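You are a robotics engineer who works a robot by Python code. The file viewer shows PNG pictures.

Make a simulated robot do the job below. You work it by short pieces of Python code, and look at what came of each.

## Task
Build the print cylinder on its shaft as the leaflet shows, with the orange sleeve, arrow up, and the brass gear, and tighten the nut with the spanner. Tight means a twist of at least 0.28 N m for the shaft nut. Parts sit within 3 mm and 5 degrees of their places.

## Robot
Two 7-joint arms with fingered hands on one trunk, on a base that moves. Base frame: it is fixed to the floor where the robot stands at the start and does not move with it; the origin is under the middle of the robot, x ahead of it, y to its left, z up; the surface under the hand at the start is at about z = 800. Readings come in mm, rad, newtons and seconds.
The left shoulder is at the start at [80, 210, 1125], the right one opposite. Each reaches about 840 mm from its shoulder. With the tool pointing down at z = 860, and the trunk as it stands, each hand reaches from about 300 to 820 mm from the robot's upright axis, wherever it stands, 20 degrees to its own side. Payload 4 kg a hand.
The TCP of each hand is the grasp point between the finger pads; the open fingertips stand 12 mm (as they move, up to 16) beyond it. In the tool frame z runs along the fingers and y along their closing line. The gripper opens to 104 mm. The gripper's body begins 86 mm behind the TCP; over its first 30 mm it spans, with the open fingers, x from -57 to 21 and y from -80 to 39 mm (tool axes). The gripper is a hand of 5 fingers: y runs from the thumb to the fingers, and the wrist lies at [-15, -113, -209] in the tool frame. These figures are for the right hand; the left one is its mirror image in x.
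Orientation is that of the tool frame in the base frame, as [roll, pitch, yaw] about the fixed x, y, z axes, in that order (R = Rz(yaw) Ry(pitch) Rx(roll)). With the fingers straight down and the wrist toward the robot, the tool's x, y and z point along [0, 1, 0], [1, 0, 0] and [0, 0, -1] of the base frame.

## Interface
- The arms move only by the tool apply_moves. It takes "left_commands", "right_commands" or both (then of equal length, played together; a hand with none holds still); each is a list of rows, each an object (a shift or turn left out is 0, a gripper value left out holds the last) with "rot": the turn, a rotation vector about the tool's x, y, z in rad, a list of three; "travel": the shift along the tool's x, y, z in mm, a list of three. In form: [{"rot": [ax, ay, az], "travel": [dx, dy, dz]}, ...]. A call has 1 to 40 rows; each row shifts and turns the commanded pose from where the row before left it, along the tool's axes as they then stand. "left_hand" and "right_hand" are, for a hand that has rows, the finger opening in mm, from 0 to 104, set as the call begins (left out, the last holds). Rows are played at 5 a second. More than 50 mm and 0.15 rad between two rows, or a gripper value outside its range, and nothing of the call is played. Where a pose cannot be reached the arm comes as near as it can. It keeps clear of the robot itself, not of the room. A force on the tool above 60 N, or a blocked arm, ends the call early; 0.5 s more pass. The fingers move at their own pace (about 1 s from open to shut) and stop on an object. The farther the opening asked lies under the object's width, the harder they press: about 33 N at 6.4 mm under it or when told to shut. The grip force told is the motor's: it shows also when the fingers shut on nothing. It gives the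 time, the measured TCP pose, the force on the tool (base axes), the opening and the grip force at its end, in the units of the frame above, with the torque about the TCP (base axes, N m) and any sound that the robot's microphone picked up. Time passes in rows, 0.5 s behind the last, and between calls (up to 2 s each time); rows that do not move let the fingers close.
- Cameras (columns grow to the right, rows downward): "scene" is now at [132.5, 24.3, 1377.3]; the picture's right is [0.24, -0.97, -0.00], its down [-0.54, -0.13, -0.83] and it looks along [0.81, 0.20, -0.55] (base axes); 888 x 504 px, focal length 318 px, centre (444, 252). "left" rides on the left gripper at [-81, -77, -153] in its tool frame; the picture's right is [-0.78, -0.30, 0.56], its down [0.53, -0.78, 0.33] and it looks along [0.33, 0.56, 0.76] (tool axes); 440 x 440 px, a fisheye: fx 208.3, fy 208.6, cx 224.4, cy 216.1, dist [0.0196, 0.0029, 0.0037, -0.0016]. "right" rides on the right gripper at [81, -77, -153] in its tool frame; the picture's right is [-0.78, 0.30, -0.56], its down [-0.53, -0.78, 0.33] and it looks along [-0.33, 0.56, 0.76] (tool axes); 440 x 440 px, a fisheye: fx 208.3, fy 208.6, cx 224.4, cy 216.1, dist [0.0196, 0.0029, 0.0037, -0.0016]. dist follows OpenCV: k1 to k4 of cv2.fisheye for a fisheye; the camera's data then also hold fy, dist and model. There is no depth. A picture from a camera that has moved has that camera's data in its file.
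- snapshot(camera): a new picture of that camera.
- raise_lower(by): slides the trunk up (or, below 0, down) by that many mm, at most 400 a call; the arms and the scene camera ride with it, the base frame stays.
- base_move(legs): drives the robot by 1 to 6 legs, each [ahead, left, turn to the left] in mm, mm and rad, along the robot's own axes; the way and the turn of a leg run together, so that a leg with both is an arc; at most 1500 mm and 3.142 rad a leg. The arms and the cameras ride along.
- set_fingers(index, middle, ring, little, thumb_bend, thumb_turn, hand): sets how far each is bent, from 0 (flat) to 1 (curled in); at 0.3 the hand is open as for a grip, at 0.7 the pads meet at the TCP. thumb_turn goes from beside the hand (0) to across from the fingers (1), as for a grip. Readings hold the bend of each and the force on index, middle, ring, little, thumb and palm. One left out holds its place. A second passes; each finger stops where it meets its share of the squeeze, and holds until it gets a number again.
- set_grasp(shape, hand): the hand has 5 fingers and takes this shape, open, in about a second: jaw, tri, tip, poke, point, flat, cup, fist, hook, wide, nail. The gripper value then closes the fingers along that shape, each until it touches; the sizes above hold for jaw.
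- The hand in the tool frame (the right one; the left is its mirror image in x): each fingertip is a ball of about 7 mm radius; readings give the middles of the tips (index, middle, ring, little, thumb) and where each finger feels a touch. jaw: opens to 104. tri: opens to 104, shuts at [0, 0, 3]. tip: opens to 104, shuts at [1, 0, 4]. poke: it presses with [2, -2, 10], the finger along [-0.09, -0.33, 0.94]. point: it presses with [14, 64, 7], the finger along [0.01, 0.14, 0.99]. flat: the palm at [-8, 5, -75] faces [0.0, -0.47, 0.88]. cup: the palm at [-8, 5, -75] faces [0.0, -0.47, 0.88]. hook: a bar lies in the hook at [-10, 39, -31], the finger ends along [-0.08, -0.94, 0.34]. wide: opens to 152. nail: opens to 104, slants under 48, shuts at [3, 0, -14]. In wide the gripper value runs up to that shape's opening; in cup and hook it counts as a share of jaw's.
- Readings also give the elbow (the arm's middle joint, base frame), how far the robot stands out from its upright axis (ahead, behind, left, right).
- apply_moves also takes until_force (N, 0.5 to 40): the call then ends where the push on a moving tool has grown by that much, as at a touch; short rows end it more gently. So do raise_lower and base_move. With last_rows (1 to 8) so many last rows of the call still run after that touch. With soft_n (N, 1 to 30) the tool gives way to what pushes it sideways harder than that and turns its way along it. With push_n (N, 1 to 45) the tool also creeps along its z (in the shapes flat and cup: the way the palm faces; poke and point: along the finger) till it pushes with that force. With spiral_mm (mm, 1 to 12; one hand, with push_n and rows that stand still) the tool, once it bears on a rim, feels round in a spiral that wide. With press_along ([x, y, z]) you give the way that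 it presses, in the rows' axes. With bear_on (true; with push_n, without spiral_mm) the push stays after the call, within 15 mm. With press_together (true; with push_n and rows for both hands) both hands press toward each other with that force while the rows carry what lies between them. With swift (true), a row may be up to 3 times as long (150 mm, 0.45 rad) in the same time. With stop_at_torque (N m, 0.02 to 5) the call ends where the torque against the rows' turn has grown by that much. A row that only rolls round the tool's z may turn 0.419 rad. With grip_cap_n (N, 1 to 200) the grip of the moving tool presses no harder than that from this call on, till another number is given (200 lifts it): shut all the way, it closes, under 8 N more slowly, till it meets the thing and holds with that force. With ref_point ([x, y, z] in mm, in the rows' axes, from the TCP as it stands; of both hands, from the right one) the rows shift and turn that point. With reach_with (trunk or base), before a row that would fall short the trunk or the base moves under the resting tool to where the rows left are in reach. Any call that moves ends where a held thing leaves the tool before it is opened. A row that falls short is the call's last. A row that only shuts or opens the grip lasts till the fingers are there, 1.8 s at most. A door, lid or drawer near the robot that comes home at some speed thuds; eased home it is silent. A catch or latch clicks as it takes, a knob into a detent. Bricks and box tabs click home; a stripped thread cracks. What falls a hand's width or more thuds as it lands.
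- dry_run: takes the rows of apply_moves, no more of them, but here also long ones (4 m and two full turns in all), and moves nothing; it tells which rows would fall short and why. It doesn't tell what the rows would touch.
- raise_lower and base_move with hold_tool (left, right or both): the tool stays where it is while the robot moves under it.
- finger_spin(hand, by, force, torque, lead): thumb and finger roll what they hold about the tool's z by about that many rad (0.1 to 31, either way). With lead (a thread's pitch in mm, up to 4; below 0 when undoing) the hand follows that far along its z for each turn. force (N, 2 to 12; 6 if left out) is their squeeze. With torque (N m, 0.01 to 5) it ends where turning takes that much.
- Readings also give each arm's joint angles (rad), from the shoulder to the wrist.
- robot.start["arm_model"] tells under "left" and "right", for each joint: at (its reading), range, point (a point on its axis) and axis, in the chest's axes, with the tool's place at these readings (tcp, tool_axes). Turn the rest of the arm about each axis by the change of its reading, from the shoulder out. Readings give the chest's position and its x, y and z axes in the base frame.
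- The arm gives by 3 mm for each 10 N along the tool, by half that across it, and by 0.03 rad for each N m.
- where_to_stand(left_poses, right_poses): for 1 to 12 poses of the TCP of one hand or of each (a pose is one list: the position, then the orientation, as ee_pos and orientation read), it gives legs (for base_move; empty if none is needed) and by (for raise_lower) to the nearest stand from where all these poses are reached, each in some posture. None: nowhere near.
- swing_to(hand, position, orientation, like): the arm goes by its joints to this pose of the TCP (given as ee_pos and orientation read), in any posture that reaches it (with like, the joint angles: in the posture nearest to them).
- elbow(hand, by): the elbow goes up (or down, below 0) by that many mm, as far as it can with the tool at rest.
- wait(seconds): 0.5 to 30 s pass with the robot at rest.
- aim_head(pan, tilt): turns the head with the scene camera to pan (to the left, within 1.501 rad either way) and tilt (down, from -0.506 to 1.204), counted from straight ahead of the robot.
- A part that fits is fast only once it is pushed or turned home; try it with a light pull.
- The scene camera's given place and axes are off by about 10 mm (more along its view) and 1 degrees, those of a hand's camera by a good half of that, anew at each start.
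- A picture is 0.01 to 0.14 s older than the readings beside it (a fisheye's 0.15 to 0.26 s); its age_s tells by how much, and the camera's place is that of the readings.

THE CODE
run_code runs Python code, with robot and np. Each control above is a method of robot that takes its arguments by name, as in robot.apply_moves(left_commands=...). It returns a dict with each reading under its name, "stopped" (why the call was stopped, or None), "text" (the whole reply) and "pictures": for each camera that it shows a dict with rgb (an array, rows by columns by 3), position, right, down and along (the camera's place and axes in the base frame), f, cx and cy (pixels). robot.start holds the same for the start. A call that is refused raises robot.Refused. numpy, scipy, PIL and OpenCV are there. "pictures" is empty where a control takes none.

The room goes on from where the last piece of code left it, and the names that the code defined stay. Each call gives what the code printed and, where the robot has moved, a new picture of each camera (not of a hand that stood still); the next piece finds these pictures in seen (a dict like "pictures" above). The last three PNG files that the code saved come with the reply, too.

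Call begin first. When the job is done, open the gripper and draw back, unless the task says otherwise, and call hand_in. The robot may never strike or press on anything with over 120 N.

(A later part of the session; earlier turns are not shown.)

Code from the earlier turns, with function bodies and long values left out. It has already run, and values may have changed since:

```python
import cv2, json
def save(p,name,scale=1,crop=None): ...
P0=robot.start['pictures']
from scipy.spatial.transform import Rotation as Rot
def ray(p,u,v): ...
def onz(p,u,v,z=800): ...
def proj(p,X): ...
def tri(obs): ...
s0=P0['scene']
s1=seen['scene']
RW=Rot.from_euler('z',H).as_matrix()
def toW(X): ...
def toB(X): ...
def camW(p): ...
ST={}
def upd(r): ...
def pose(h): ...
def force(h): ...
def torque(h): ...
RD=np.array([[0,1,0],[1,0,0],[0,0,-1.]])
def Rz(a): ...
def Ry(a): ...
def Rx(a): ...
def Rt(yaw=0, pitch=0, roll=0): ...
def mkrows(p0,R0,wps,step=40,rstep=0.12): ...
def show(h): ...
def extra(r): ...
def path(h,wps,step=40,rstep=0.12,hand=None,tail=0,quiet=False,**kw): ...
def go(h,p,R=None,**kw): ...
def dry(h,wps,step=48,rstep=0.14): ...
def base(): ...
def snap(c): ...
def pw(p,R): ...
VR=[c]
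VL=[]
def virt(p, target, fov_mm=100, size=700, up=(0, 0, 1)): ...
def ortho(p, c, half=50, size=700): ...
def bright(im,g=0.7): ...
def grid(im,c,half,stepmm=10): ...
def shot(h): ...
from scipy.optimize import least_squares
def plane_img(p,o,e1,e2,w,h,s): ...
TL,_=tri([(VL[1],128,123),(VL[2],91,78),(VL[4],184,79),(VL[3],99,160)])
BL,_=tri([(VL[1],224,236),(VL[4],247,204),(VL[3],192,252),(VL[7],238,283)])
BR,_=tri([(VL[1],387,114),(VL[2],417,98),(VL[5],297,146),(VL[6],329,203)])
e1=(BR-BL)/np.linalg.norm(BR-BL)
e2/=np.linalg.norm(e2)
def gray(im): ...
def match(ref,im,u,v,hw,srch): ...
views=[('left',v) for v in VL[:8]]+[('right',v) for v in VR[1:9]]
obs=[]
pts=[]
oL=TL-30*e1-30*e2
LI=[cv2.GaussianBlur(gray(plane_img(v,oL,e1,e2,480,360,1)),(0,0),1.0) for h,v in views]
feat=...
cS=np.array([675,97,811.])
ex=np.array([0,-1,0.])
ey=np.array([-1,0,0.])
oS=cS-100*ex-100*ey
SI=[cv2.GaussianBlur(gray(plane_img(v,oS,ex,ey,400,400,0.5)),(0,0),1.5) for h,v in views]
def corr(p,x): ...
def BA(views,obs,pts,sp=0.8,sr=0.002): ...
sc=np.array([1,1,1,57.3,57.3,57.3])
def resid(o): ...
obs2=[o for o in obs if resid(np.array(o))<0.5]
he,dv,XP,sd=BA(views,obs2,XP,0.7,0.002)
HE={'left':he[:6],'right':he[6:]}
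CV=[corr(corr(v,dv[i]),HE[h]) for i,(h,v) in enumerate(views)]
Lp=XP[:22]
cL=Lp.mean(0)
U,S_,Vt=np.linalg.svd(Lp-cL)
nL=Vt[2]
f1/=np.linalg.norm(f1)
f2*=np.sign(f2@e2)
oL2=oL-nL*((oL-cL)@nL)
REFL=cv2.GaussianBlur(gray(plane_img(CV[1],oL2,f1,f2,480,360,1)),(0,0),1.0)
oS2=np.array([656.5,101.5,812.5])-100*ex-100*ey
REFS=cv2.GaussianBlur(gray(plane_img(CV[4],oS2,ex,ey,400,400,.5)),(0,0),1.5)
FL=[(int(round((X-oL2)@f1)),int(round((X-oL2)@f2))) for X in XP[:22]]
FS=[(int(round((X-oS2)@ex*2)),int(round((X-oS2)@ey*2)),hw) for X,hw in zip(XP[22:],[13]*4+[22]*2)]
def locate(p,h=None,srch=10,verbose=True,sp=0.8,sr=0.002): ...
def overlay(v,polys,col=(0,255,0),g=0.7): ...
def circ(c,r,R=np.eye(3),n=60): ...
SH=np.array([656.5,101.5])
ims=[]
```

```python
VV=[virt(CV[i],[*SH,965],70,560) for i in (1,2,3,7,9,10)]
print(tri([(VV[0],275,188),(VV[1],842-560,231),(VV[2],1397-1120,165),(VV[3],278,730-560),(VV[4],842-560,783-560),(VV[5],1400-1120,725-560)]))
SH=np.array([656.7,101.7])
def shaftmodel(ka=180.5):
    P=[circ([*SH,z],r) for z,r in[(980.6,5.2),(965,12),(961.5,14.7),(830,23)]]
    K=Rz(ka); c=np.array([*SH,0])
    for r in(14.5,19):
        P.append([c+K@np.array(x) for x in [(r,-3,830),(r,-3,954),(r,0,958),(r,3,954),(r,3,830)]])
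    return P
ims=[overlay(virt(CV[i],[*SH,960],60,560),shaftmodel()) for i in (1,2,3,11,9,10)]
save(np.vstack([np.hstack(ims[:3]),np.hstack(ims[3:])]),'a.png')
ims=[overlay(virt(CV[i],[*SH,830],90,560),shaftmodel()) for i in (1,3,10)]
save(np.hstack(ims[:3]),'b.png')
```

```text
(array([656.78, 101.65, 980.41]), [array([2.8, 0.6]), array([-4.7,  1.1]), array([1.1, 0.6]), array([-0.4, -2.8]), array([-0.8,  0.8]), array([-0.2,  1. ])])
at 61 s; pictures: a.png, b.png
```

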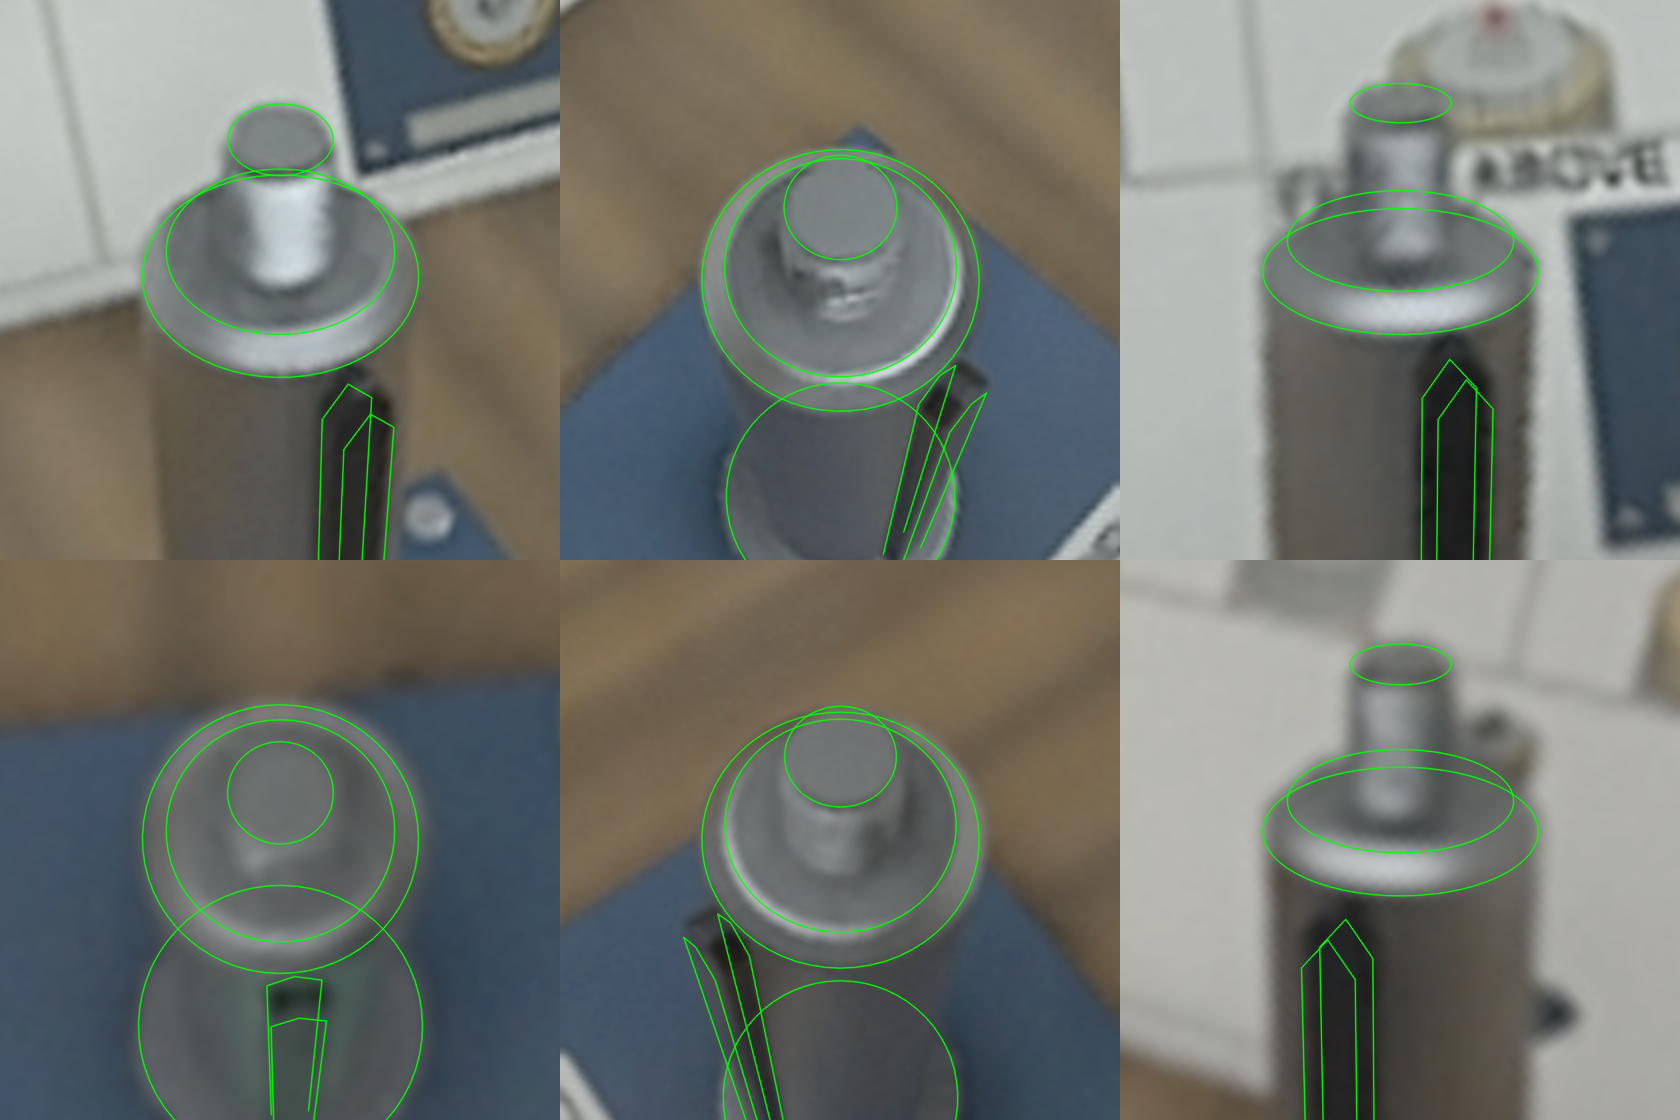

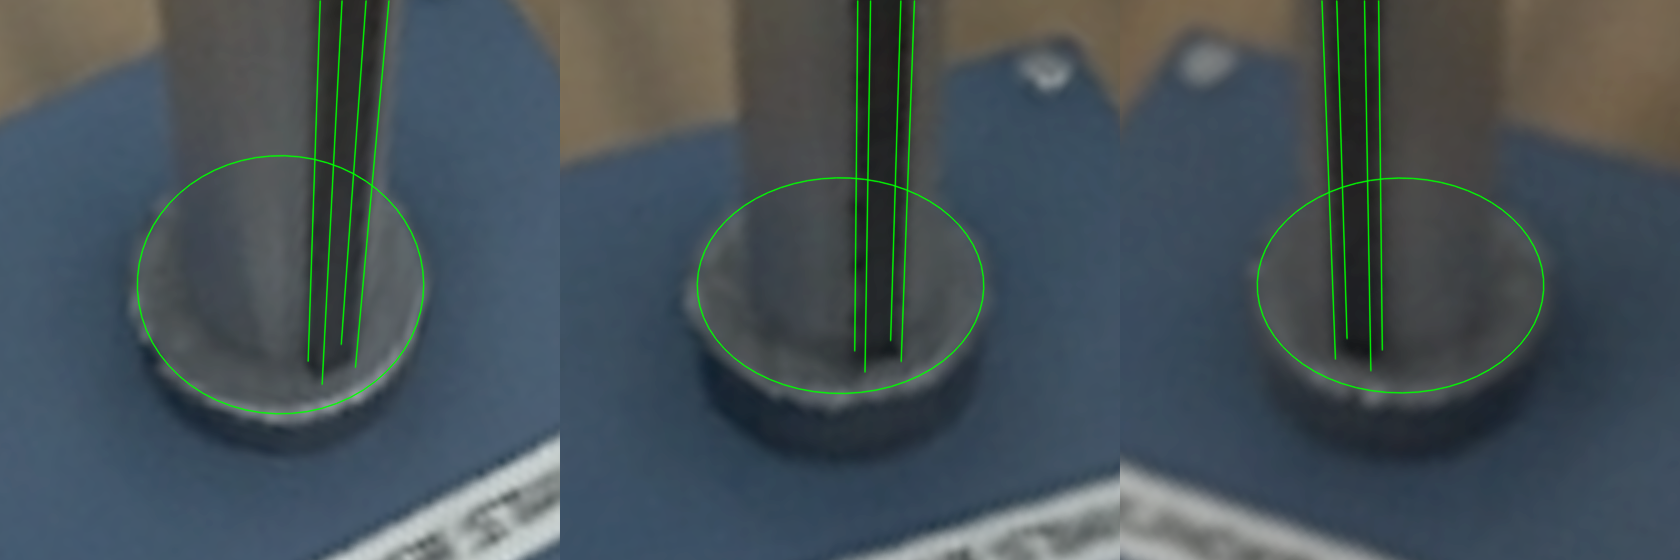

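```python
print(base())
v=virt(CV[11],[330,0,250],900,600); w=virt(CV[5],[330,0,250],900,600); u=virt(CV[4],[330,0,250],900,600)
save(np.hstack([bright(v['rgb']),bright(w['rgb']),bright(u['rgb'])]),'a.png')
Vb=(v,w,u)
ims=[]
for c in ([930,355,812],[1070,490,812],[695,520,890]):
    ims.append(grid(bright(ortho(CV[5] if c[0]!=695 else CV[7],c,70,560)),c,70,20))
save(np.hstack(ims),'b.png')
```

```text
(array([ 120.8 ,    1.09, 1258.5 ]), np.float64(0.7380868984772013))
at 61 s; pictures: a.png, b.png
```

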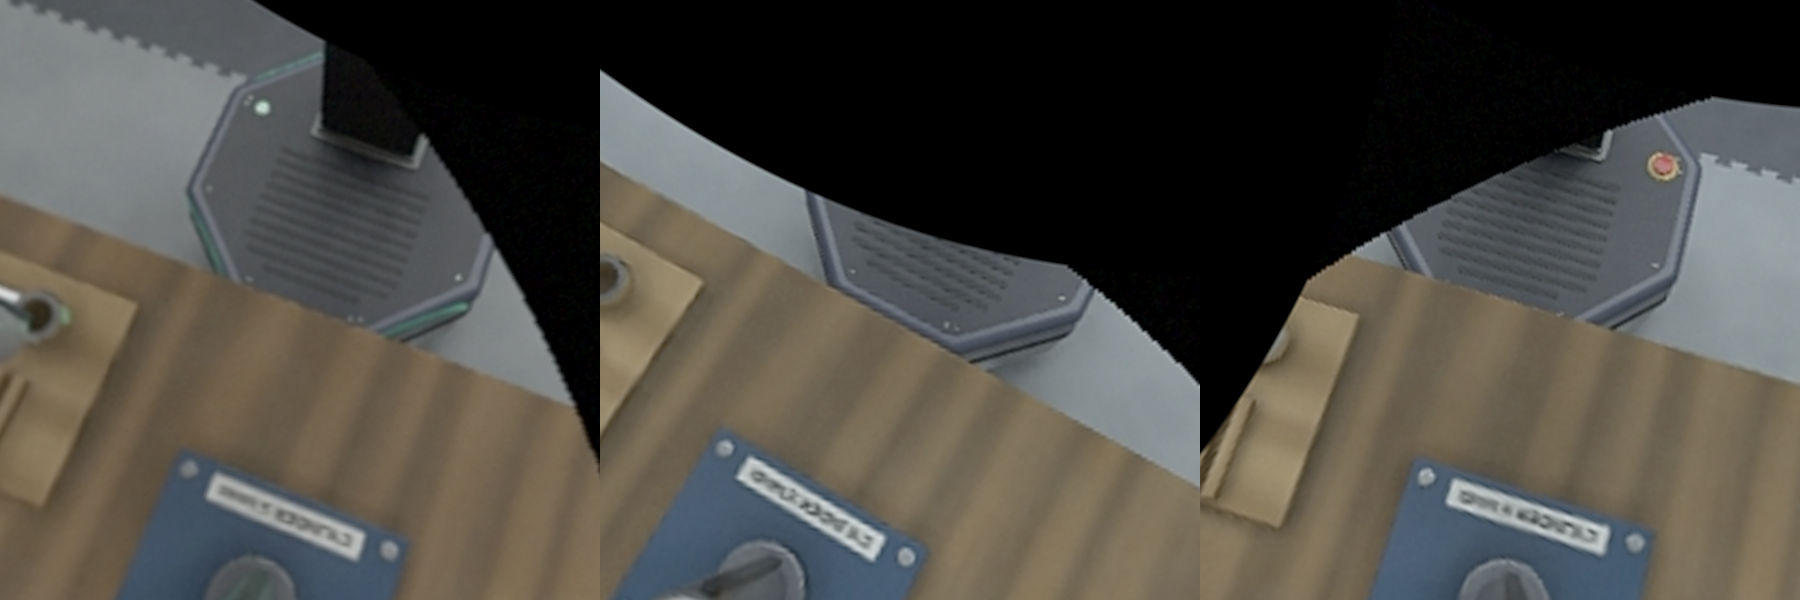

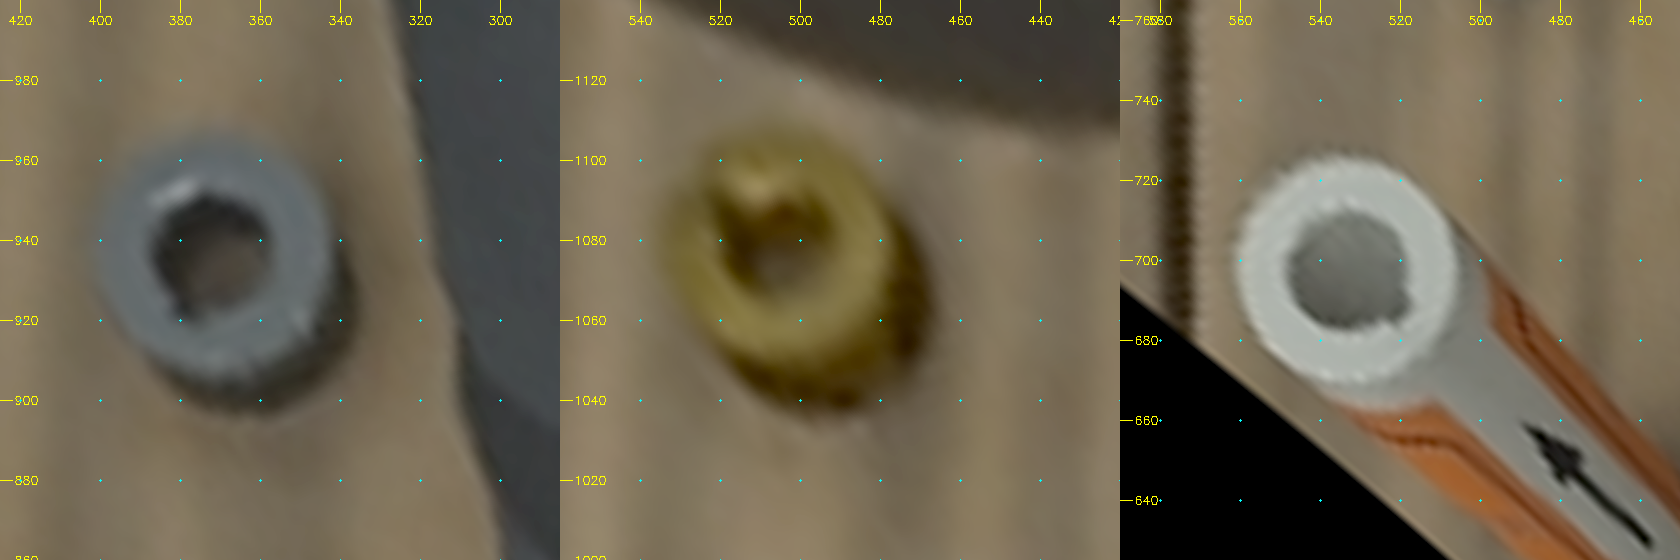

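```python
X,e=tri([(v,458,277),(w,462,298),(u,455,265)]);print(X,e)
zb=X[2]
for uv in [(353,352),(490,312),(228,282)]: print(onz(w,*uv,zb))
for uv in [(187,190),(237,92),(475,290)]: print(onz(v,*uv,zb))
print('edge',onz(v,100,235,800),onz(v,500,380,800),onz(w,100,220,800),onz(w,500,432,800))
r2=tri([(camW(s0),524,191),(camW(s1),85,214),(CV[15],253.5,138)]); print(r2)
for nm,p in [('ring1',[938,371,808]),('gear',[1075,503,808])]:
    for pit in (0,15):
        r=robot.where_to_stand(left_poses=[pw(p,Rt(0,pit))]); print(nm,pit,r['text'])
r=robot.where_to_stand(right_poses=[pw([1110,-50,808],Rt(30,0))]); print(r['text'])
```

```text
[204.95 209.98 244.61] [array([ 0.2, -0.4]), array([-0.1,  0.4]), array([-0.2, -0. ])]
[359.24 106.76 244.61]
[203.2  255.86 244.61]
[ 358.19 -110.06  244.61]
[ 224.63 -234.88  244.61]
[  29.71 -232.01  244.61]
[216.07 240.13 244.61]
edge [493.25 -75.53 800.  ] [488.95 194.1  800.  ] [492.92 -59.1  800.  ] [487.33 228.68 800.  ]
(array([1109.45,  -71.35,  814.53]), [array([3.1, 2.1]), array([-6. ,  1.3]), array([ 0.7, -1.8])])
ring1 0 legs: [[75.0, 150.0, 0.0], [0.0, 0.0, -0.524]]
by: -200.0
ring1 15 legs: [[75.0, 75.0, 0.0], [0.0, 0.0, -0.262]]
by: -200.0
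gear 0 legs: None
by: None
gear 15 legs: [[75.0, 450.0, 0.0], [0.0, 0.0, -1.047]]
by: -300.0
legs: None
by: None
at 61 s; pictures: scene
```

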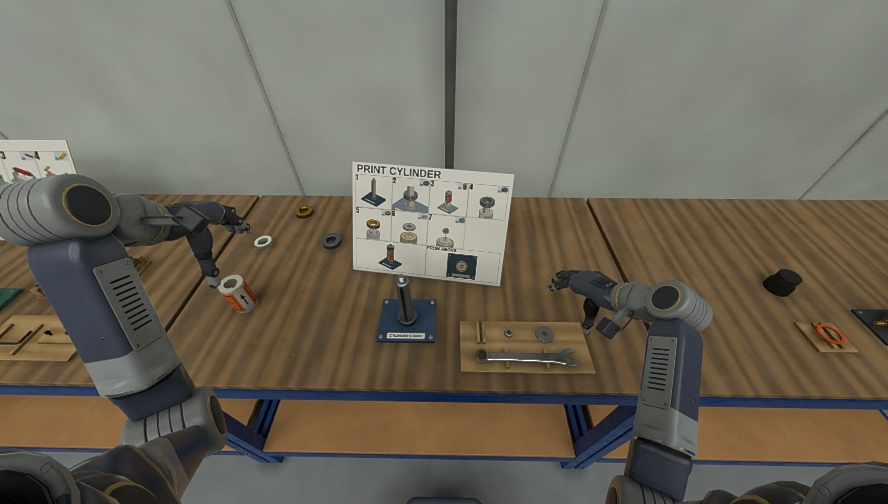

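```python
AM=robot.start['arm_model']
def fk(h,q,chest=None,links=False):
    m=AM[h]; R=np.eye(3); t=np.zeros(3); P=[]
    for i in range(7):
        a=np.array(m['axis'][i]); a/=np.linalg.norm(a); p=np.array(m['point'][i])
        P.append(R@p+t)
        Ri=Rot.from_rotvec(a*(q[i]-m['at'][i])).as_matrix()
        t=R@(p-Ri@p)+t; R=R@Ri
    T=np.array(m['tool_axes']).T; U,_,Vt=np.linalg.svd(T); T=U@Vt
    p=R@np.array(m['tcp'])+t; Rr=R@T; P=np.array(P)
    if chest is None: chest=(toW(ST['chest position']),RW.T@np.array(ST['chest axes']).T)
    c,C=chest
    if links: return C@p+c,C@Rr,P@C.T+c
    return C@p+c,C@Rr
for h in('left','right'):
    p,R,P=fk(h,ST[h+'_joint angles'],links=True); print(p,pose(h)[0],np.degrees(Rot.from_matrix(R.T@pose(h)[1]).as_rotvec())); print(P)
def chestat(x,y,z,hd): return np.array([x,y,z],float),Rz(hd)
def ik(h,p,R,chest=None,q0=None,w=0.02):
    q0=np.array(ST[h+'_joint angles'] if q0 is None else q0,float); rg=np.array(AM[h]['range'])
    q0=np.clip(q0,rg[:,0]+.03,rg[:,1]-.03)
    def f(q):
        a,B=fk(h,q,chest); return np.concatenate([a-p,200*Rot.from_matrix(R.T@B).as_rotvec(),w*10*(q-q0)])
    s=least_squares(f,q0,bounds=(rg[:,0]+.02,rg[:,1]-.02)); return s.x,np.linalg.norm(s.fun[:6])
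STILL=[{'travel':[0,0,0]}]
def grip(h,g,n=1,**kw):
    return upd(robot.apply_moves(**{h+'_commands':STILL*n,h+'_hand':g},**kw))
for sh in('tri','tip','nail'):
    r=upd(robot.set_grasp(shape=sh,hand='left')); print(sh,r['left_finger_gap'],r['left_fingertips'])
    for g in (80,56,44,19):
        r=grip('left',g,3); print('  ',g,r['left_finger_gap'],r['left_fingertips'])
r=upd(robot.set_grasp(shape='jaw',hand='left'))
for g in (80,56):
    r=grip('left',g,3); print('  ',g,r['left_finger_gap'],r['left_fingertips'])
r=upd(robot.set_grasp(shape='tri',hand='left'));r=grip('left',80,3)
```

```text
[ 598.26  380.64 1102.93] [ 602.54  380.65 1101.6 ] [ 0.2   0.05 -0.05]
[[ 194.85  211.99 1328.52]
 [ 194.89  211.95 1258.52]
 [ 241.21  256.38 1195.5 ]
 [ 336.52  353.64 1034.36]
 [ 369.33  359.35 1126.6 ]
 [ 467.36  395.51 1301.75]
 [ 514.09  395.53 1249.64]]
[ 639.11 -270.46  900.75] [ 641.54 -269.6   898.6 ] [ 0.26  0.13 -0.05]
[[ 200.26 -207.97 1328.73]
 [ 200.29 -208.   1258.73]
 [ 223.25 -225.38 1173.43]
 [ 259.08 -258.95  968.32]
 [ 337.99 -288.09 1018.74]
 [ 517.25 -358.56 1085.91]
 [ 561.84 -332.65 1038.58]]
tri 102.0 [[-7.3, 57.7, 3.3], [8.8, 58.8, 4.4], [24.6, -7.2, -52.6], [35.1, -9.1, -57.0], [0.3, -59.6, 2.3]]
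   80 80.5 [[-8.8, 45.7, 4.2], [9.2, 47.4, 3.8], [25.2, -7.5, -54.8], [35.9, -8.0, -61.5], [0.6, -47.6, 2.5]]
   56 54.3 [[-7.7, 34.8, 3.6], [9.5, 35.0, 3.8], [25.2, -7.5, -54.8], [36.7, -8.0, -61.7], [0.4, -36.7, 3.0]]
   44 42.8 [[-7.3, 28.9, 3.6], [9.8, 28.5, 4.6], [24.1, -7.2, -56.3], [36.5, -7.5, -62.5], [0.6, -30.1, 3.2]]
   19 18.0 [[-9.1, 16.0, 4.0], [8.9, 18.1, 3.9], [25.1, -7.0, -54.9], [37.0, -8.5, -62.4], [0.1, -17.1, 3.0]]
tip 97.9 [[-1.2, 57.8, 1.5], [9.3, -4.9, -42.9], [25.1, -7.0, -54.9], [37.0, -8.5, -62.4], [-0.1, -58.8, 1.9]]
   80 81.2 [[0.2, 47.5, 4.5], [9.2, -4.3, -47.0], [25.1, -7.0, -54.9], [37.0, -8.5, -62.4], [0.5, -48.0, 3.1]]
   56 54.0 [[0.1, 34.9, 4.4], [9.2, -4.3, -47.0], [25.1, -7.0, -54.9], [36.2, -7.6, -61.8], [0.0, -35.9, 3.4]]
   44 43.0 [[0.1, 28.8, 3.8], [9.2, -4.3, -47.0], [25.1, -7.0, -54.9], [36.1, -7.5, -61.3], [-0.4, -30.1, 2.7]]
   19 20.2 [[-0.2, 16.1, 4.2], [9.2, -4.3, -47.0], [25.1, -7.0, -54.9], [35.8, -8.0, -61.4], [0.0, -18.5, 3.1]]
nail 103.9 [[0.0, 57.6, 2.0], [9.2, -4.3, -47.0], [25.1, -7.0, -54.9], [35.8, -8.0, -61.4], [0.5, -59.2, 1.8]]
   80 76.9 [[0.1, 47.1, 4.0], [9.2, -4.3, -47.0], [25.1, -7.0, -54.9], [35.8, -8.0, -61.4], [0.0, -47.5, 3.1]]
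   56 55.9 [[0.4, 34.5, -8.1], [9.2, -4.3, -47.0], [24.5, -6.9, -56.7], [35.8, -7.7, -60.7], [-0.4, -36.7, -8.5]]
   44 43.0 [[-1.0, 28.8, -13.1], [9.2, -4.3, -47.0], [24.5, -6.9, -56.7], [37.4, -8.6, -62.1], [-0.8, -29.6, -14.7]]
   19 19.4 [[-3.5, 16.9, -14.5], [9.2, -4.3, -47.0], [25.6, -6.7, -54.6], [38.0, -7.8, -60.2], [-1.2, -17.3, -15.2]]
   80 78.4 [[-6.1, 46.9, 3.7], [10.3, 47.1, 5.0], [27.9, 47.0, 0.4], [43.4, 48.9, -15.1], [-0.1, -48.2, 2.6]]
   56 55.0 [[-6.1, 35.5, 3.3], [10.9, 35.1, 4.5], [27.6, 35.6, -0.4], [41.9, 37.2, -11.7], [-0.2, -35.4, 2.2]]
at 86 s; pictures: scene, left
```

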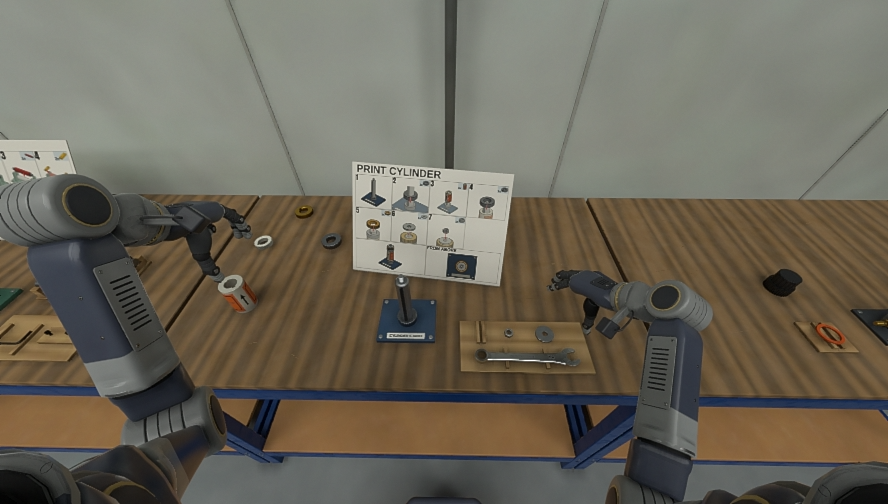

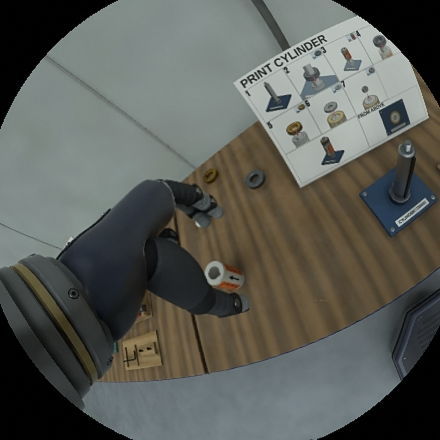

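```python
LBL=np.array([819,277,803.]);LBR=np.array([768,-140,803.]);LTL=np.array([968,259,1068.])
def d_rect(X,o,a,b):
    s=np.clip((X-o)@a/(a@a),0,1); t=np.clip((X-o)@b/(b@b),0,1); return np.linalg.norm(X-o-s[:,None]*a-t[:,None]*b,axis=1)
def d_cyl(X,c,r,top):
    dr=np.maximum(np.hypot(X[:,0]-c[0],X[:,1]-c[1])-r,0); dz=np.maximum(X[:,2]-top,0); return np.hypot(dr,dz)
CYL={'shaft':(SH,20,981),'sleeve':((698,533),28,895)}
def armpts(h,q,chest=None):
    p,R,P=fk(h,q,chest,True); s=1 if h=='right' else -1
    segs=[(P[1],P[3],58),(P[3],P[4],55),(P[4],P[5],48),(P[5],P[6],48),(P[6],p+R@np.array([-17*s,-35,-120]),48),(p+R@np.array([81*s,-77,-153]),p+R@np.array([40*s,-100,-195]),28)]
    X=[];r=[];nm=[]
    for k,(a,b,rr) in enumerate(segs):
        for t in np.linspace(0,1,9): X.append(a+(b-a)*t); r.append(rr); nm.append(['upper','elbow','fore','wrist','hand','cam'][k])
    return np.array(X),np.array(r),nm
def clear(h,q=None,chest=None):
    X,r,nm=armpts(h,ST[h+'_joint angles'] if q is None else q,chest)
    D={'bench':np.hypot(np.maximum(489-X[:,0],0),np.maximum(X[:,2]-800,0)),'leaf':d_rect(X,LBL,LBR-LBL,LTL-LBL)}
    for k,(c,rr,top) in CYL.items(): D[k]=d_cyl(X,c,rr,top)
    return {k:(int((d-r).min()),nm[int((d-r).argmin())]) for k,d in D.items()}
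print(clear('left'),clear('right'))
for ch in [chestat(195,150,1080,-30),chestat(195,200,1100,-35)]:
    q=np.array([0.5,1.0,-0.35,1.2,0.4,-1.5,0.1])
    for p,R in [([900,400,900],Rt(-15,0)),([938,371,812],Rt(-15,0)),([938,371,812],Rt(0,0)),([657,102,1010],Rt(6,0)),([657,102,910],Rt(6,0)),([657,102,840],Rt(6,0,-35)),([657,102,840],Rt(6,0,35)),([698,533,880],Rt(30,0))]:
        q,e=ik('left',np.array(p,float),R,ch,q); print(p,q,round(e,1),clear('left',q,ch))
print(Rt(0,0,35).T@[0,0,1])
```

```text
{'bench': (221, 'upper'), 'leaf': (407, 'hand'), 'shaft': (323, 'cam'), 'sleeve': (318, 'hand')} {'bench': (164, 'hand'), 'leaf': (252, 'hand'), 'shaft': (339, 'cam'), 'sleeve': (764, 'cam')}
[900, 400, 900] [ 0.99  1.   -0.22  1.3   0.51 -1.67 -0.35] 0.0 {'bench': (43, 'upper'), 'leaf': (124, 'hand'), 'shaft': (227, 'upper'), 'sleeve': (74, 'elbow')}
[938, 371, 812] [ 0.92  0.89 -0.26  1.13  0.46 -1.4  -0.37] 0.0 {'bench': (19, 'upper'), 'leaf': (45, 'cam'), 'shaft': (212, 'elbow'), 'sleeve': (75, 'elbow')}
[938, 371, 812] [ 0.87  0.85 -0.27  1.21  0.27 -1.39 -0.07] 0.0 {'bench': (11, 'upper'), 'leaf': (20, 'cam'), 'shaft': (196, 'elbow'), 'sleeve': (90, 'elbow')}
[657, 102, 1010] [ 0.77  1.86 -1.17  1.99  1.36 -1.99  1.75] 0.0 {'bench': (245, 'upper'), 'leaf': (267, 'hand'), 'shaft': (102, 'hand'), 'sleeve': (237, 'upper')}
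[657, 102, 910] [ 0.77  1.68 -1.46  2.11  1.11 -1.84  1.88] 0.0 {'bench': (182, 'hand'), 'leaf': (218, 'hand'), 'shaft': (4, 'hand'), 'sleeve': (193, 'upper')}
[657, 102, 840] [ 1.37  1.28 -1.91  2.35  0.35 -1.14  2.06] 0.0 {'bench': (80, 'hand'), 'leaf': (181, 'hand'), 'shaft': (21, 'hand'), 'sleeve': (106, 'upper')}
[657, 102, 840] [ 0.3   1.69 -1.9   1.69  1.24 -1.99  1.76] 0.0 {'bench': (90, 'cam'), 'leaf': (163, 'hand'), 'shaft': (-3, 'hand'), 'sleeve': (286, 'upper')}
[698, 533, 880] [ 1.85  2.14 -2.09  1.89  1.29 -0.77  1.31] 42.1 {'bench': (135, 'hand'), 'leaf': (203, 'cam'), 'shaft': (261, 'cam'), 'sleeve': (40, 'hand')}
[900, 400, 900] [ 1.02  0.9  -0.22  1.41  0.45 -1.67 -0.3 ] 0.0 {'bench': (40, 'upper'), 'leaf': (124, 'hand'), 'shaft': (243, 'upper'), 'sleeve': (64, 'elbow')}
[938, 371, 812] [ 0.95  0.8  -0.25  1.22  0.4  -1.39 -0.31] 0.0 {'bench': (20, 'upper'), 'leaf': (45, 'cam'), 'shaft': (224, 'elbow'), 'sleeve': (65, 'elbow')}
[938, 371, 812] [ 0.9   0.77 -0.26  1.28  0.2  -1.38 -0.01] 0.0 {'bench': (13, 'upper'), 'leaf': (20, 'cam'), 'shaft': (207, 'elbow'), 'sleeve': (81, 'elbow')}
[657, 102, 1010] [ 0.71  1.84 -1.26  1.96  1.32 -1.99  1.85] 0.0 {'bench': (260, 'upper'), 'leaf': (267, 'hand'), 'shaft': (102, 'hand'), 'sleeve': (251, 'upper')}
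[657, 102, 910] [ 0.7   1.66 -1.55  2.05  1.08 -1.84  1.99] 0.0 {'bench': (182, 'hand'), 'leaf': (218, 'hand'), 'shaft': (4, 'hand'), 'sleeve': (208, 'upper')}
[657, 102, 840] [ 1.22  1.31 -2.    2.3   0.24 -1.23  2.3 ] 0.0 {'bench': (80, 'hand'), 'leaf': (181, 'hand'), 'shaft': (21, 'hand'), 'sleeve': (93, 'upper')}
[657, 102, 840] [ 0.26  1.62 -1.92  1.57  1.23 -1.99  1.78] 0.0 {'bench': (90, 'cam'), 'leaf': (163, 'hand'), 'shaft': (-3, 'hand'), 'sleeve': (284, 'upper')}
[698, 533, 880] [ 1.85  2.14 -2.17  2.05  1.01 -0.82  1.68] 42.3 {'bench': (130, 'hand'), 'leaf': (202, 'cam'), 'shaft': (249, 'cam'), 'sleeve': (35, 'hand')}
[ 0.57  0.   -0.82]
at 86 s; pictures: none, as the robot has not moved
```

```python
for ch in [chestat(195,200,1180,-35),chestat(195,250,1160,-45),chestat(195,150,1160,-35)]:
    q=np.array([0.9,0.8,-0.3,1.2,0.4,-1.5,0.1]); print(ch[0])
    for p,R in [([900,400,900],Rt(-35,0)),([938,371,812],Rt(-35,0)),([800,250,1020],Rt(-20,0)),([657,102,1010],Rt(-14,0)),([657,102,910],Rt(-14,0)),([657,102,840],Rt(-14,0,35))]:
        q,e=ik('left',np.array(p,float),R,ch,q); print(p,q,round(e,1),clear('left',q,ch))
```

```text
[ 195.  200. 1180.]
[900, 400, 900] [ 1.11  0.82 -0.29  1.23  0.68 -1.54 -0.71] 0.0 {'bench': (104, 'upper'), 'leaf': (129, 'hand'), 'shaft': (260, 'upper'), 'sleeve': (92, 'elbow')}
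[938, 371, 812] [ 1.01  0.8  -0.31  0.95  0.67 -1.25 -0.79] 0.0 {'bench': (84, 'hand'), 'leaf': (79, 'cam'), 'shaft': (241, 'elbow'), 'sleeve': (79, 'elbow')}
[800, 250, 1020] [ 0.79  0.82 -0.32  1.87  0.4  -1.97  0.06] 0.0 {'bench': (103, 'upper'), 'leaf': (157, 'hand'), 'shaft': (183, 'cam'), 'sleeve': (127, 'upper')}
[657, 102, 1010] [ 0.77  1.26 -1.21  2.13  0.77 -1.99  1.34] 0.0 {'bench': (225, 'upper'), 'leaf': (247, 'upper'), 'shaft': (102, 'hand'), 'sleeve': (165, 'upper')}
[657, 102, 910] [ 0.91  1.09 -1.58  2.12  0.49 -1.73  1.4 ] 0.0 {'bench': (182, 'hand'), 'leaf': (213, 'hand'), 'shaft': (4, 'hand'), 'sleeve': (120, 'upper')}
[657, 102, 840] [ 0.4   1.19 -1.85  1.68  0.56 -1.99  1.47] 0.0 {'bench': (90, 'cam'), 'leaf': (180, 'hand'), 'shaft': (-3, 'hand'), 'sleeve': (227, 'upper')}
[ 195.  250. 1160.]
[900, 400, 900] [ 1.25  0.79 -0.25  1.36  0.65 -1.63 -0.65] 0.0 {'bench': (77, 'upper'), 'leaf': (129, 'hand'), 'shaft': (259, 'upper'), 'sleeve': (68, 'elbow')}
[938, 371, 812] [ 1.16  0.74 -0.28  1.12  0.62 -1.34 -0.73] 0.0 {'bench': (67, 'upper'), 'leaf': (79, 'cam'), 'shaft': (246, 'upper'), 'sleeve': (59, 'elbow')}
[800, 250, 1020] [ 1.1   0.93 -0.54  1.92  0.58 -1.99  0.28] 0.0 {'bench': (109, 'upper'), 'leaf': (157, 'hand'), 'shaft': (183, 'cam'), 'sleeve': (73, 'upper')}
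[657, 102, 1010] [ 0.87  1.43 -1.22  2.12  0.94 -1.99  1.5 ] 0.0 {'bench': (254, 'upper'), 'leaf': (231, 'upper'), 'shaft': (102, 'hand'), 'sleeve': (189, 'upper')}
[657, 102, 910] [ 0.96  1.26 -1.59  2.13  0.64 -1.77  1.58] 0.0 {'bench': (182, 'hand'), 'leaf': (213, 'hand'), 'shaft': (4, 'hand'), 'sleeve': (139, 'upper')}
[657, 102, 840] [ 0.46  1.33 -1.88  1.68  0.77 -1.99  1.59] 0.0 {'bench': (90, 'cam'), 'leaf': (180, 'hand'), 'shaft': (-3, 'hand'), 'sleeve': (253, 'upper')}
[ 195.  150. 1160.]
[900, 400, 900] [ 1.17  0.91 -0.25  1.14  0.72 -1.59 -0.8 ] 0.0 {'bench': (102, 'upper'), 'leaf': (129, 'hand'), 'shaft': (225, 'upper'), 'sleeve': (101, 'elbow')}
[938, 371, 812] [ 1.08  0.87 -0.27  0.89  0.7  -1.32 -0.89] 0.0 {'bench': (84, 'hand'), 'leaf': (79, 'cam'), 'shaft': (208, 'upper'), 'sleeve': (90, 'fore')}
[800, 250, 1020] [ 1.    0.9  -0.38  1.85  0.58 -1.99  0.04] 0.0 {'bench': (101, 'upper'), 'leaf': (157, 'hand'), 'shaft': (182, 'elbow'), 'sleeve': (126, 'upper')}
[657, 102, 1010] [ 0.95  1.31 -1.13  2.24  0.92 -1.99  1.28] 0.0 {'bench': (218, 'upper'), 'leaf': (254, 'upper'), 'shaft': (102, 'hand'), 'sleeve': (161, 'upper')}
[657, 102, 910] [ 1.12  1.14 -1.58  2.25  0.57 -1.72  1.32] 0.0 {'bench': (176, 'upper'), 'leaf': (213, 'hand'), 'shaft': (4, 'hand'), 'sleeve': (120, 'upper')}
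[657, 102, 840] [ 0.55  1.29 -1.93  1.88  0.63 -1.99  1.53] 0.0 {'bench': (90, 'cam'), 'leaf': (180, 'hand'), 'shaft': (-3, 'hand'), 'sleeve': (239, 'upper')}
at 86 s; pictures: none, as the robot has not moved
```

```python
# nominal camera pose in the tool frame (mean over views)
CT={}
for h,V in(('left',VL[1:8]),('right',VR[1:9])):
    t=np.mean([v['tcp'][1].T@(v['position']-v['tcp'][0]) for v in V],0)
    M=Rot.from_matrix([v['tcp'][1].T@np.stack([v['right'],v['down'],v['along']],1) for v in V]).mean().as_matrix()
    print(h,t,M.T.round(4).tolist()); CT[h]=[t,M]
# symmetrise the two
Sx=np.diag([-1,1,1.])
tR=np.array([81,-77,-153.])*0.5+0.25*(CT['right'][0]+Sx@CT['left'][0])
MR=Rot.from_matrix([CT['right'][1],Sx@CT['left'][1]@Sx]).mean().as_matrix()
CT={'right':[tR,MR],'left':[Sx@tR,Sx@MR@Sx]}
CTT={h:(CT[h][0]+CT[h][1]@HE[h][:3],CT[h][1]@Rot.from_rotvec(HE[h][3:]).as_matrix()) for h in CT}
def tcp_from(q,h):
    M=np.stack([q['right'],q['down'],q['along']],1); R=M@CTT[h][1].T; return q['position']-R@CTT[h][0],R
def cam_from(p,R,h,like):
    q=dict(like); q['position']=p+R@CTT[h][0]; q['right'],q['down'],q['along']=(R@CTT[h][1]).T; return q
def ypr(R): return Rot.from_matrix(R@RD.T).as_euler('ZYX',degrees=True)*[1,-1,1]
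EST={'left':None,'right':None}
def est(h):
    p,R=pose(h)
    if EST[h] is not None and np.linalg.norm(EST[h][0]-p)<7 and Rot.from_matrix(EST[h][1].T@R).magnitude()<0.035: return EST[h]
    return p,R
def path(h,wps,step=40,rstep=0.12,hand=None,tail=0,quiet=False,**kw):
    p,R=est(h); rows=mkrows(p,R,wps,step,rstep)+[{'travel':[0,0,0]}]*tail
    if hand is not None: kw[h+'_hand']=hand
    for i in range(0,len(rows),40):
        r=upd(robot.apply_moves(**{h+'_commands':rows[i:i+40]},**kw))
        if r['stopped']: break
    Rl=R
    for _,Rw in wps:
        if Rw is not None: Rl=Rw
    EST[h]=None if (r['stopped'] or 'push_n' in kw or 'soft_n' in kw) else (np.array(wps[-1][0],float),Rl)
    if not quiet: show(h); extra(r)
    return r
def rel(h,d,R=None,**kw):
    p,R0=est(h); return go(h,p+np.array(d,float),R,**kw)
def look(h,sync=False,**kw):
    c=snap(h); q=locate(c,h,**kw); q['T']=tcp_from(q,h); q['ok']='d' in q
    print('  true tcp',q['T'][0],ypr(q['T'][1]),'| est',est(h)[0],ypr(est(h)[1]))
    if sync and q['ok']: EST[h]=q['T']
    return q
def drive(x,y,hd,order='both'):
    c,a=base(); d=Rz(-a)@np.array([x-c[0],y-c[1],0]); t=np.radians(hd-a)
    if order=='turnfirst':
        d=Rz(-hd)@np.array([x-c[0],y-c[1],0]); legs=[[0,0,t],[d[0],d[1],0]]
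    else: legs=[[d[0],d[1],0],[0,0,t]]
    legs=[[float(v) for v in l] for l in legs if abs(l[0])+abs(l[1])>2 or abs(l[2])>0.005]
    if legs: r=upd(robot.base_move(legs=legs)); extra(r); print('stopped',r['stopped'])
    EST['left']=EST['right']=None; print('base',base())
def trunk(z):
    r=upd(robot.raise_lower(by=float(z-ST['chest position'][2]))); EST['left']=EST['right']=None; extra(r); print('base',base(),r['stopped'])
go('right',[600,-280,1110],Rt(0,5))
drive(120,200,-35)
print(clear('left'),clear('right')); show('left'); show('right')
```

```text
left [ -80.3   -76.64 -153.73] [[-0.7767, -0.2955, 0.5562], [0.5341, -0.7771, 0.333], [0.3338, 0.5557, 0.7614]]
right [  80.77  -76.77 -152.9 ] [[-0.7761, 0.2958, -0.5569], [-0.5347, -0.7768, 0.3327], [-0.3342, 0.556, 0.761]]
right p [ 598.77 -279.86 1108.8 ] yaw,pitch,roll [0.06 4.96 0.12] F [-0.15 -0.14  0.1 ] T [-0.02 -0.03  0.  ] gap 103.7 grip 0.0 stop: None
   > right joints allow a turn about the tool's z of: [1.396, -2.793]
stopped None
base (array([ 119.9 ,  193.26, 1258.8 ]), np.float64(-35.44859618168784))
{'bench': (177, 'upper'), 'leaf': (255, 'hand'), 'shaft': (220, 'upper'), 'sleeve': (219, 'upper')} {'bench': (361, 'upper'), 'leaf': (592, 'cam'), 'shaft': (485, 'cam'), 'sleeve': (828, 'upper')}
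left p [ 730.81  216.45 1101.5 ] yaw,pitch,roll [-36.27   4.62   0.17] F [ 0.2  -0.36 -0.1 ] T [ 0.04  0.02 -0.03] gap 80.2 grip 0.0 stop: None
right p [ 340.64 -315.4  1108.3 ] yaw,pitch,roll [-35.99   5.02   0.17] F [0.3  0.42 0.4 ] T [-0.01  0.01  0.03] gap 103.7 grip 0.0 stop: None
at 91 s; pictures: scene, right, left
```

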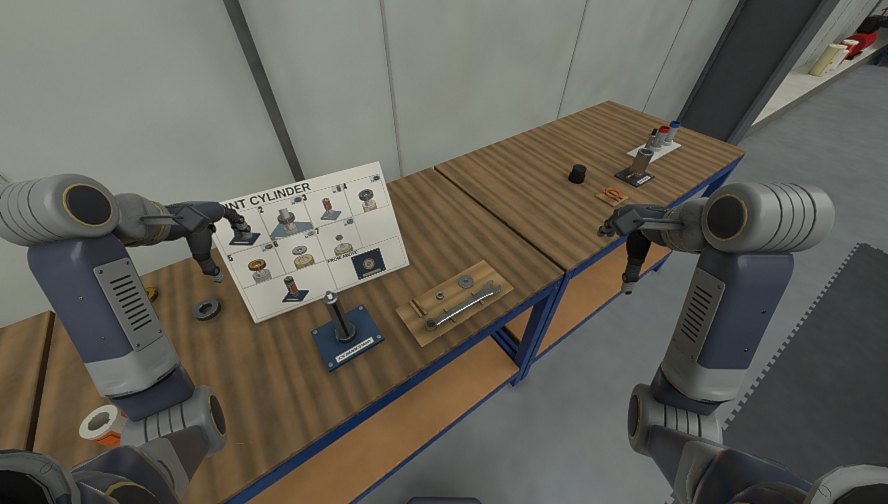

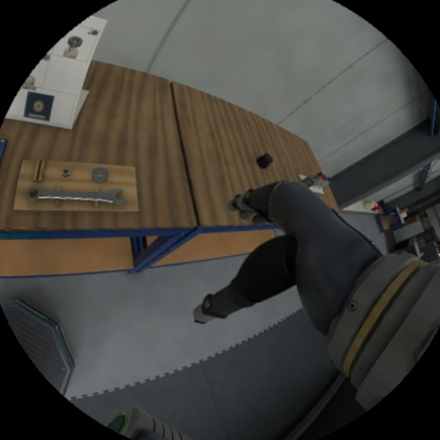

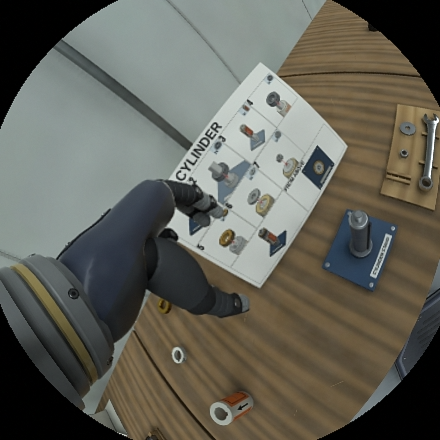

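```python
go('left',[770,420,1060],Rt(-35,5))
drive(195,200,-35.4)
trunk(1190)
go('left',[915,400,900],Rt(-35,0),tail=3)
print(ST['left_joint angles'],clear('left'))
A1=look('left')
save(grid(bright(ortho(A1,[938,371,815],50,800)),[938,371],50),'a.png')
```

```text
left p [ 770.12  420.59 1060.1 ] yaw,pitch,roll [-35.17   5.08  -0.  ] F [ 0.29  0.27 -0.1 ] T [ 0.03 -0.02 -0.03] gap 80.2 grip 0.0 stop: None
   > left joints allow a turn about the tool's z of: [2.094, -3.84]
stopped None
base (array([ 197.89,  200.93, 1257.7 ]), np.float64(-35.34971534177147))
base (array([ 196.65,  199.76, 1191.5 ]), np.float64(-35.3609469257646)) None
left p [914.74 403.31 898.4 ] yaw,pitch,roll [-34.71   0.03   0.17] F [-0.39 -1.19  0.2 ] T [ 0.04 -0.01  0.02] gap 80.2 grip 0.1 stop: None
   > left_mean force: [0.55, -0.65, -0.04]
   > right_mean force: [-0.13, 0.44, 0.25]
   > left joints allow a turn about the tool's z of: [1.047, -2.793]
[1.012, 0.819, -0.115, 1.162, 0.576, -1.534, -0.798] {'bench': (114, 'upper'), 'leaf': (129, 'hand'), 'shaft': (238, 'upper'), 'sleeve': (102, 'elbow')}
locate n 6 med 0.03 d [-0.22 -1.02 -0.64  0.04  0.    0.05]
  true tcp [915.25 402.05 898.47] [-34.82  -0.03   0.17] | est [915. 400. 900.] [-35.  -0.   0.]
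at 97 s; pictures: scene, right, left, a.png
```

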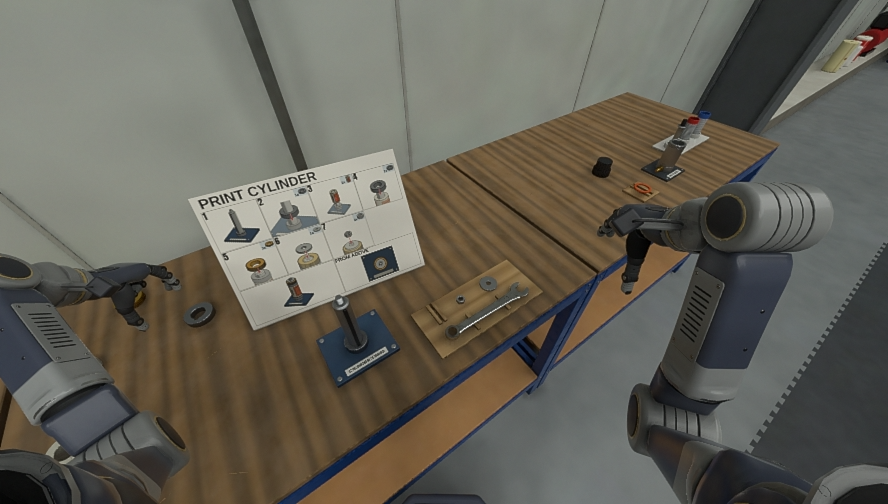

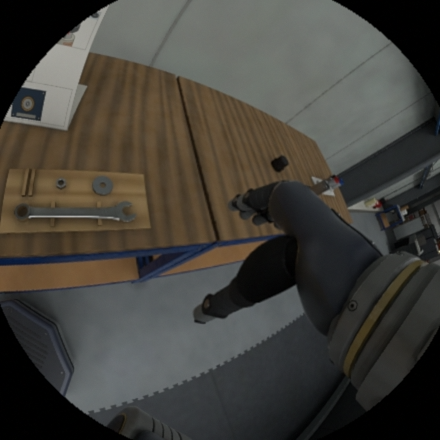

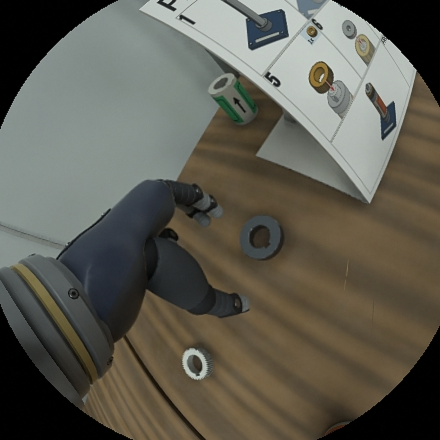

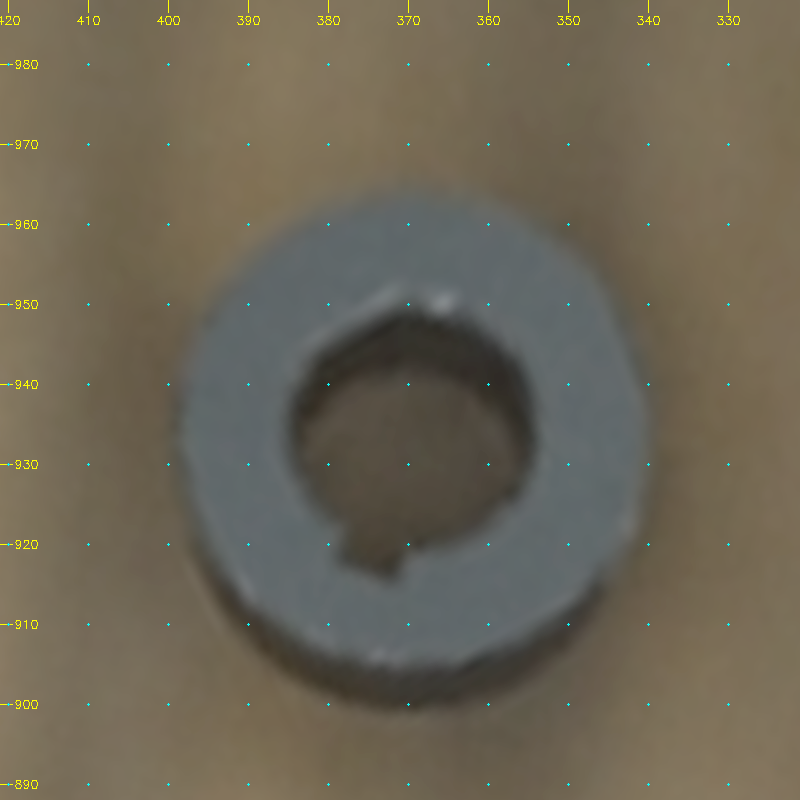

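```python
EST['left']=A1['T']
def ringmodel(c,ka,ro=30,ri=15.5,t=15,R=np.eye(3)):
    c=np.array(c,float); K=R@Rz(ka)
    return [circ(c,ro,R),circ(c,ri,R),circ(c-R@[0,0,t],ro,R),[c+K@np.array(x) for x in[(15,-3.7,0),(19.5,-3.7,0),(19.5,3.7,0),(15,3.7,0)]]]
go('left',[934.3,369.4,850],Rt(-35,0),tail=3)
print(clear('left'))
A2=look('left')
M=ringmodel([934.3,369.4,815],162)
save(np.hstack([overlay(virt(a,[934,369,812],90,600),M) for a in (A1,A2,CV[5])]),'a.png')
print('green',tri([(A1,224,84),(camW(P0['right']) and corr(camW(P0['right']),HE['right']),211,24)]))
```

```text
left p [933.42 371.74 850.4 ] yaw,pitch,roll [-35.17  -0.09  -0.11] F [ 0.29  0.13 -0.1 ] T [ 0.01 -0.    0.02] gap 80.2 grip 0.0 stop: None
   > left_mean force: [0.24, -0.26, 0.16]
   > right_mean force: [-0.16, 0.17, -0.03]
   > left joints allow a turn about the tool's z of: [0.873, -2.443]
{'bench': (108, 'upper'), 'leaf': (92, 'hand'), 'shaft': (225, 'upper'), 'sleeve': (99, 'elbow')}
locate: too few 3
  true tcp [934.17 371.51 851.64] [-35.26  -0.04  -0.04] | est [934.3 369.4 850. ] [-35.  -0.   0.]
green (array([1091.6 ,  154.47,  874.41]), [array([2.2, 1.6]), array([ 0.8, -0.5])])
at 99 s; pictures: scene, left, a.png
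```

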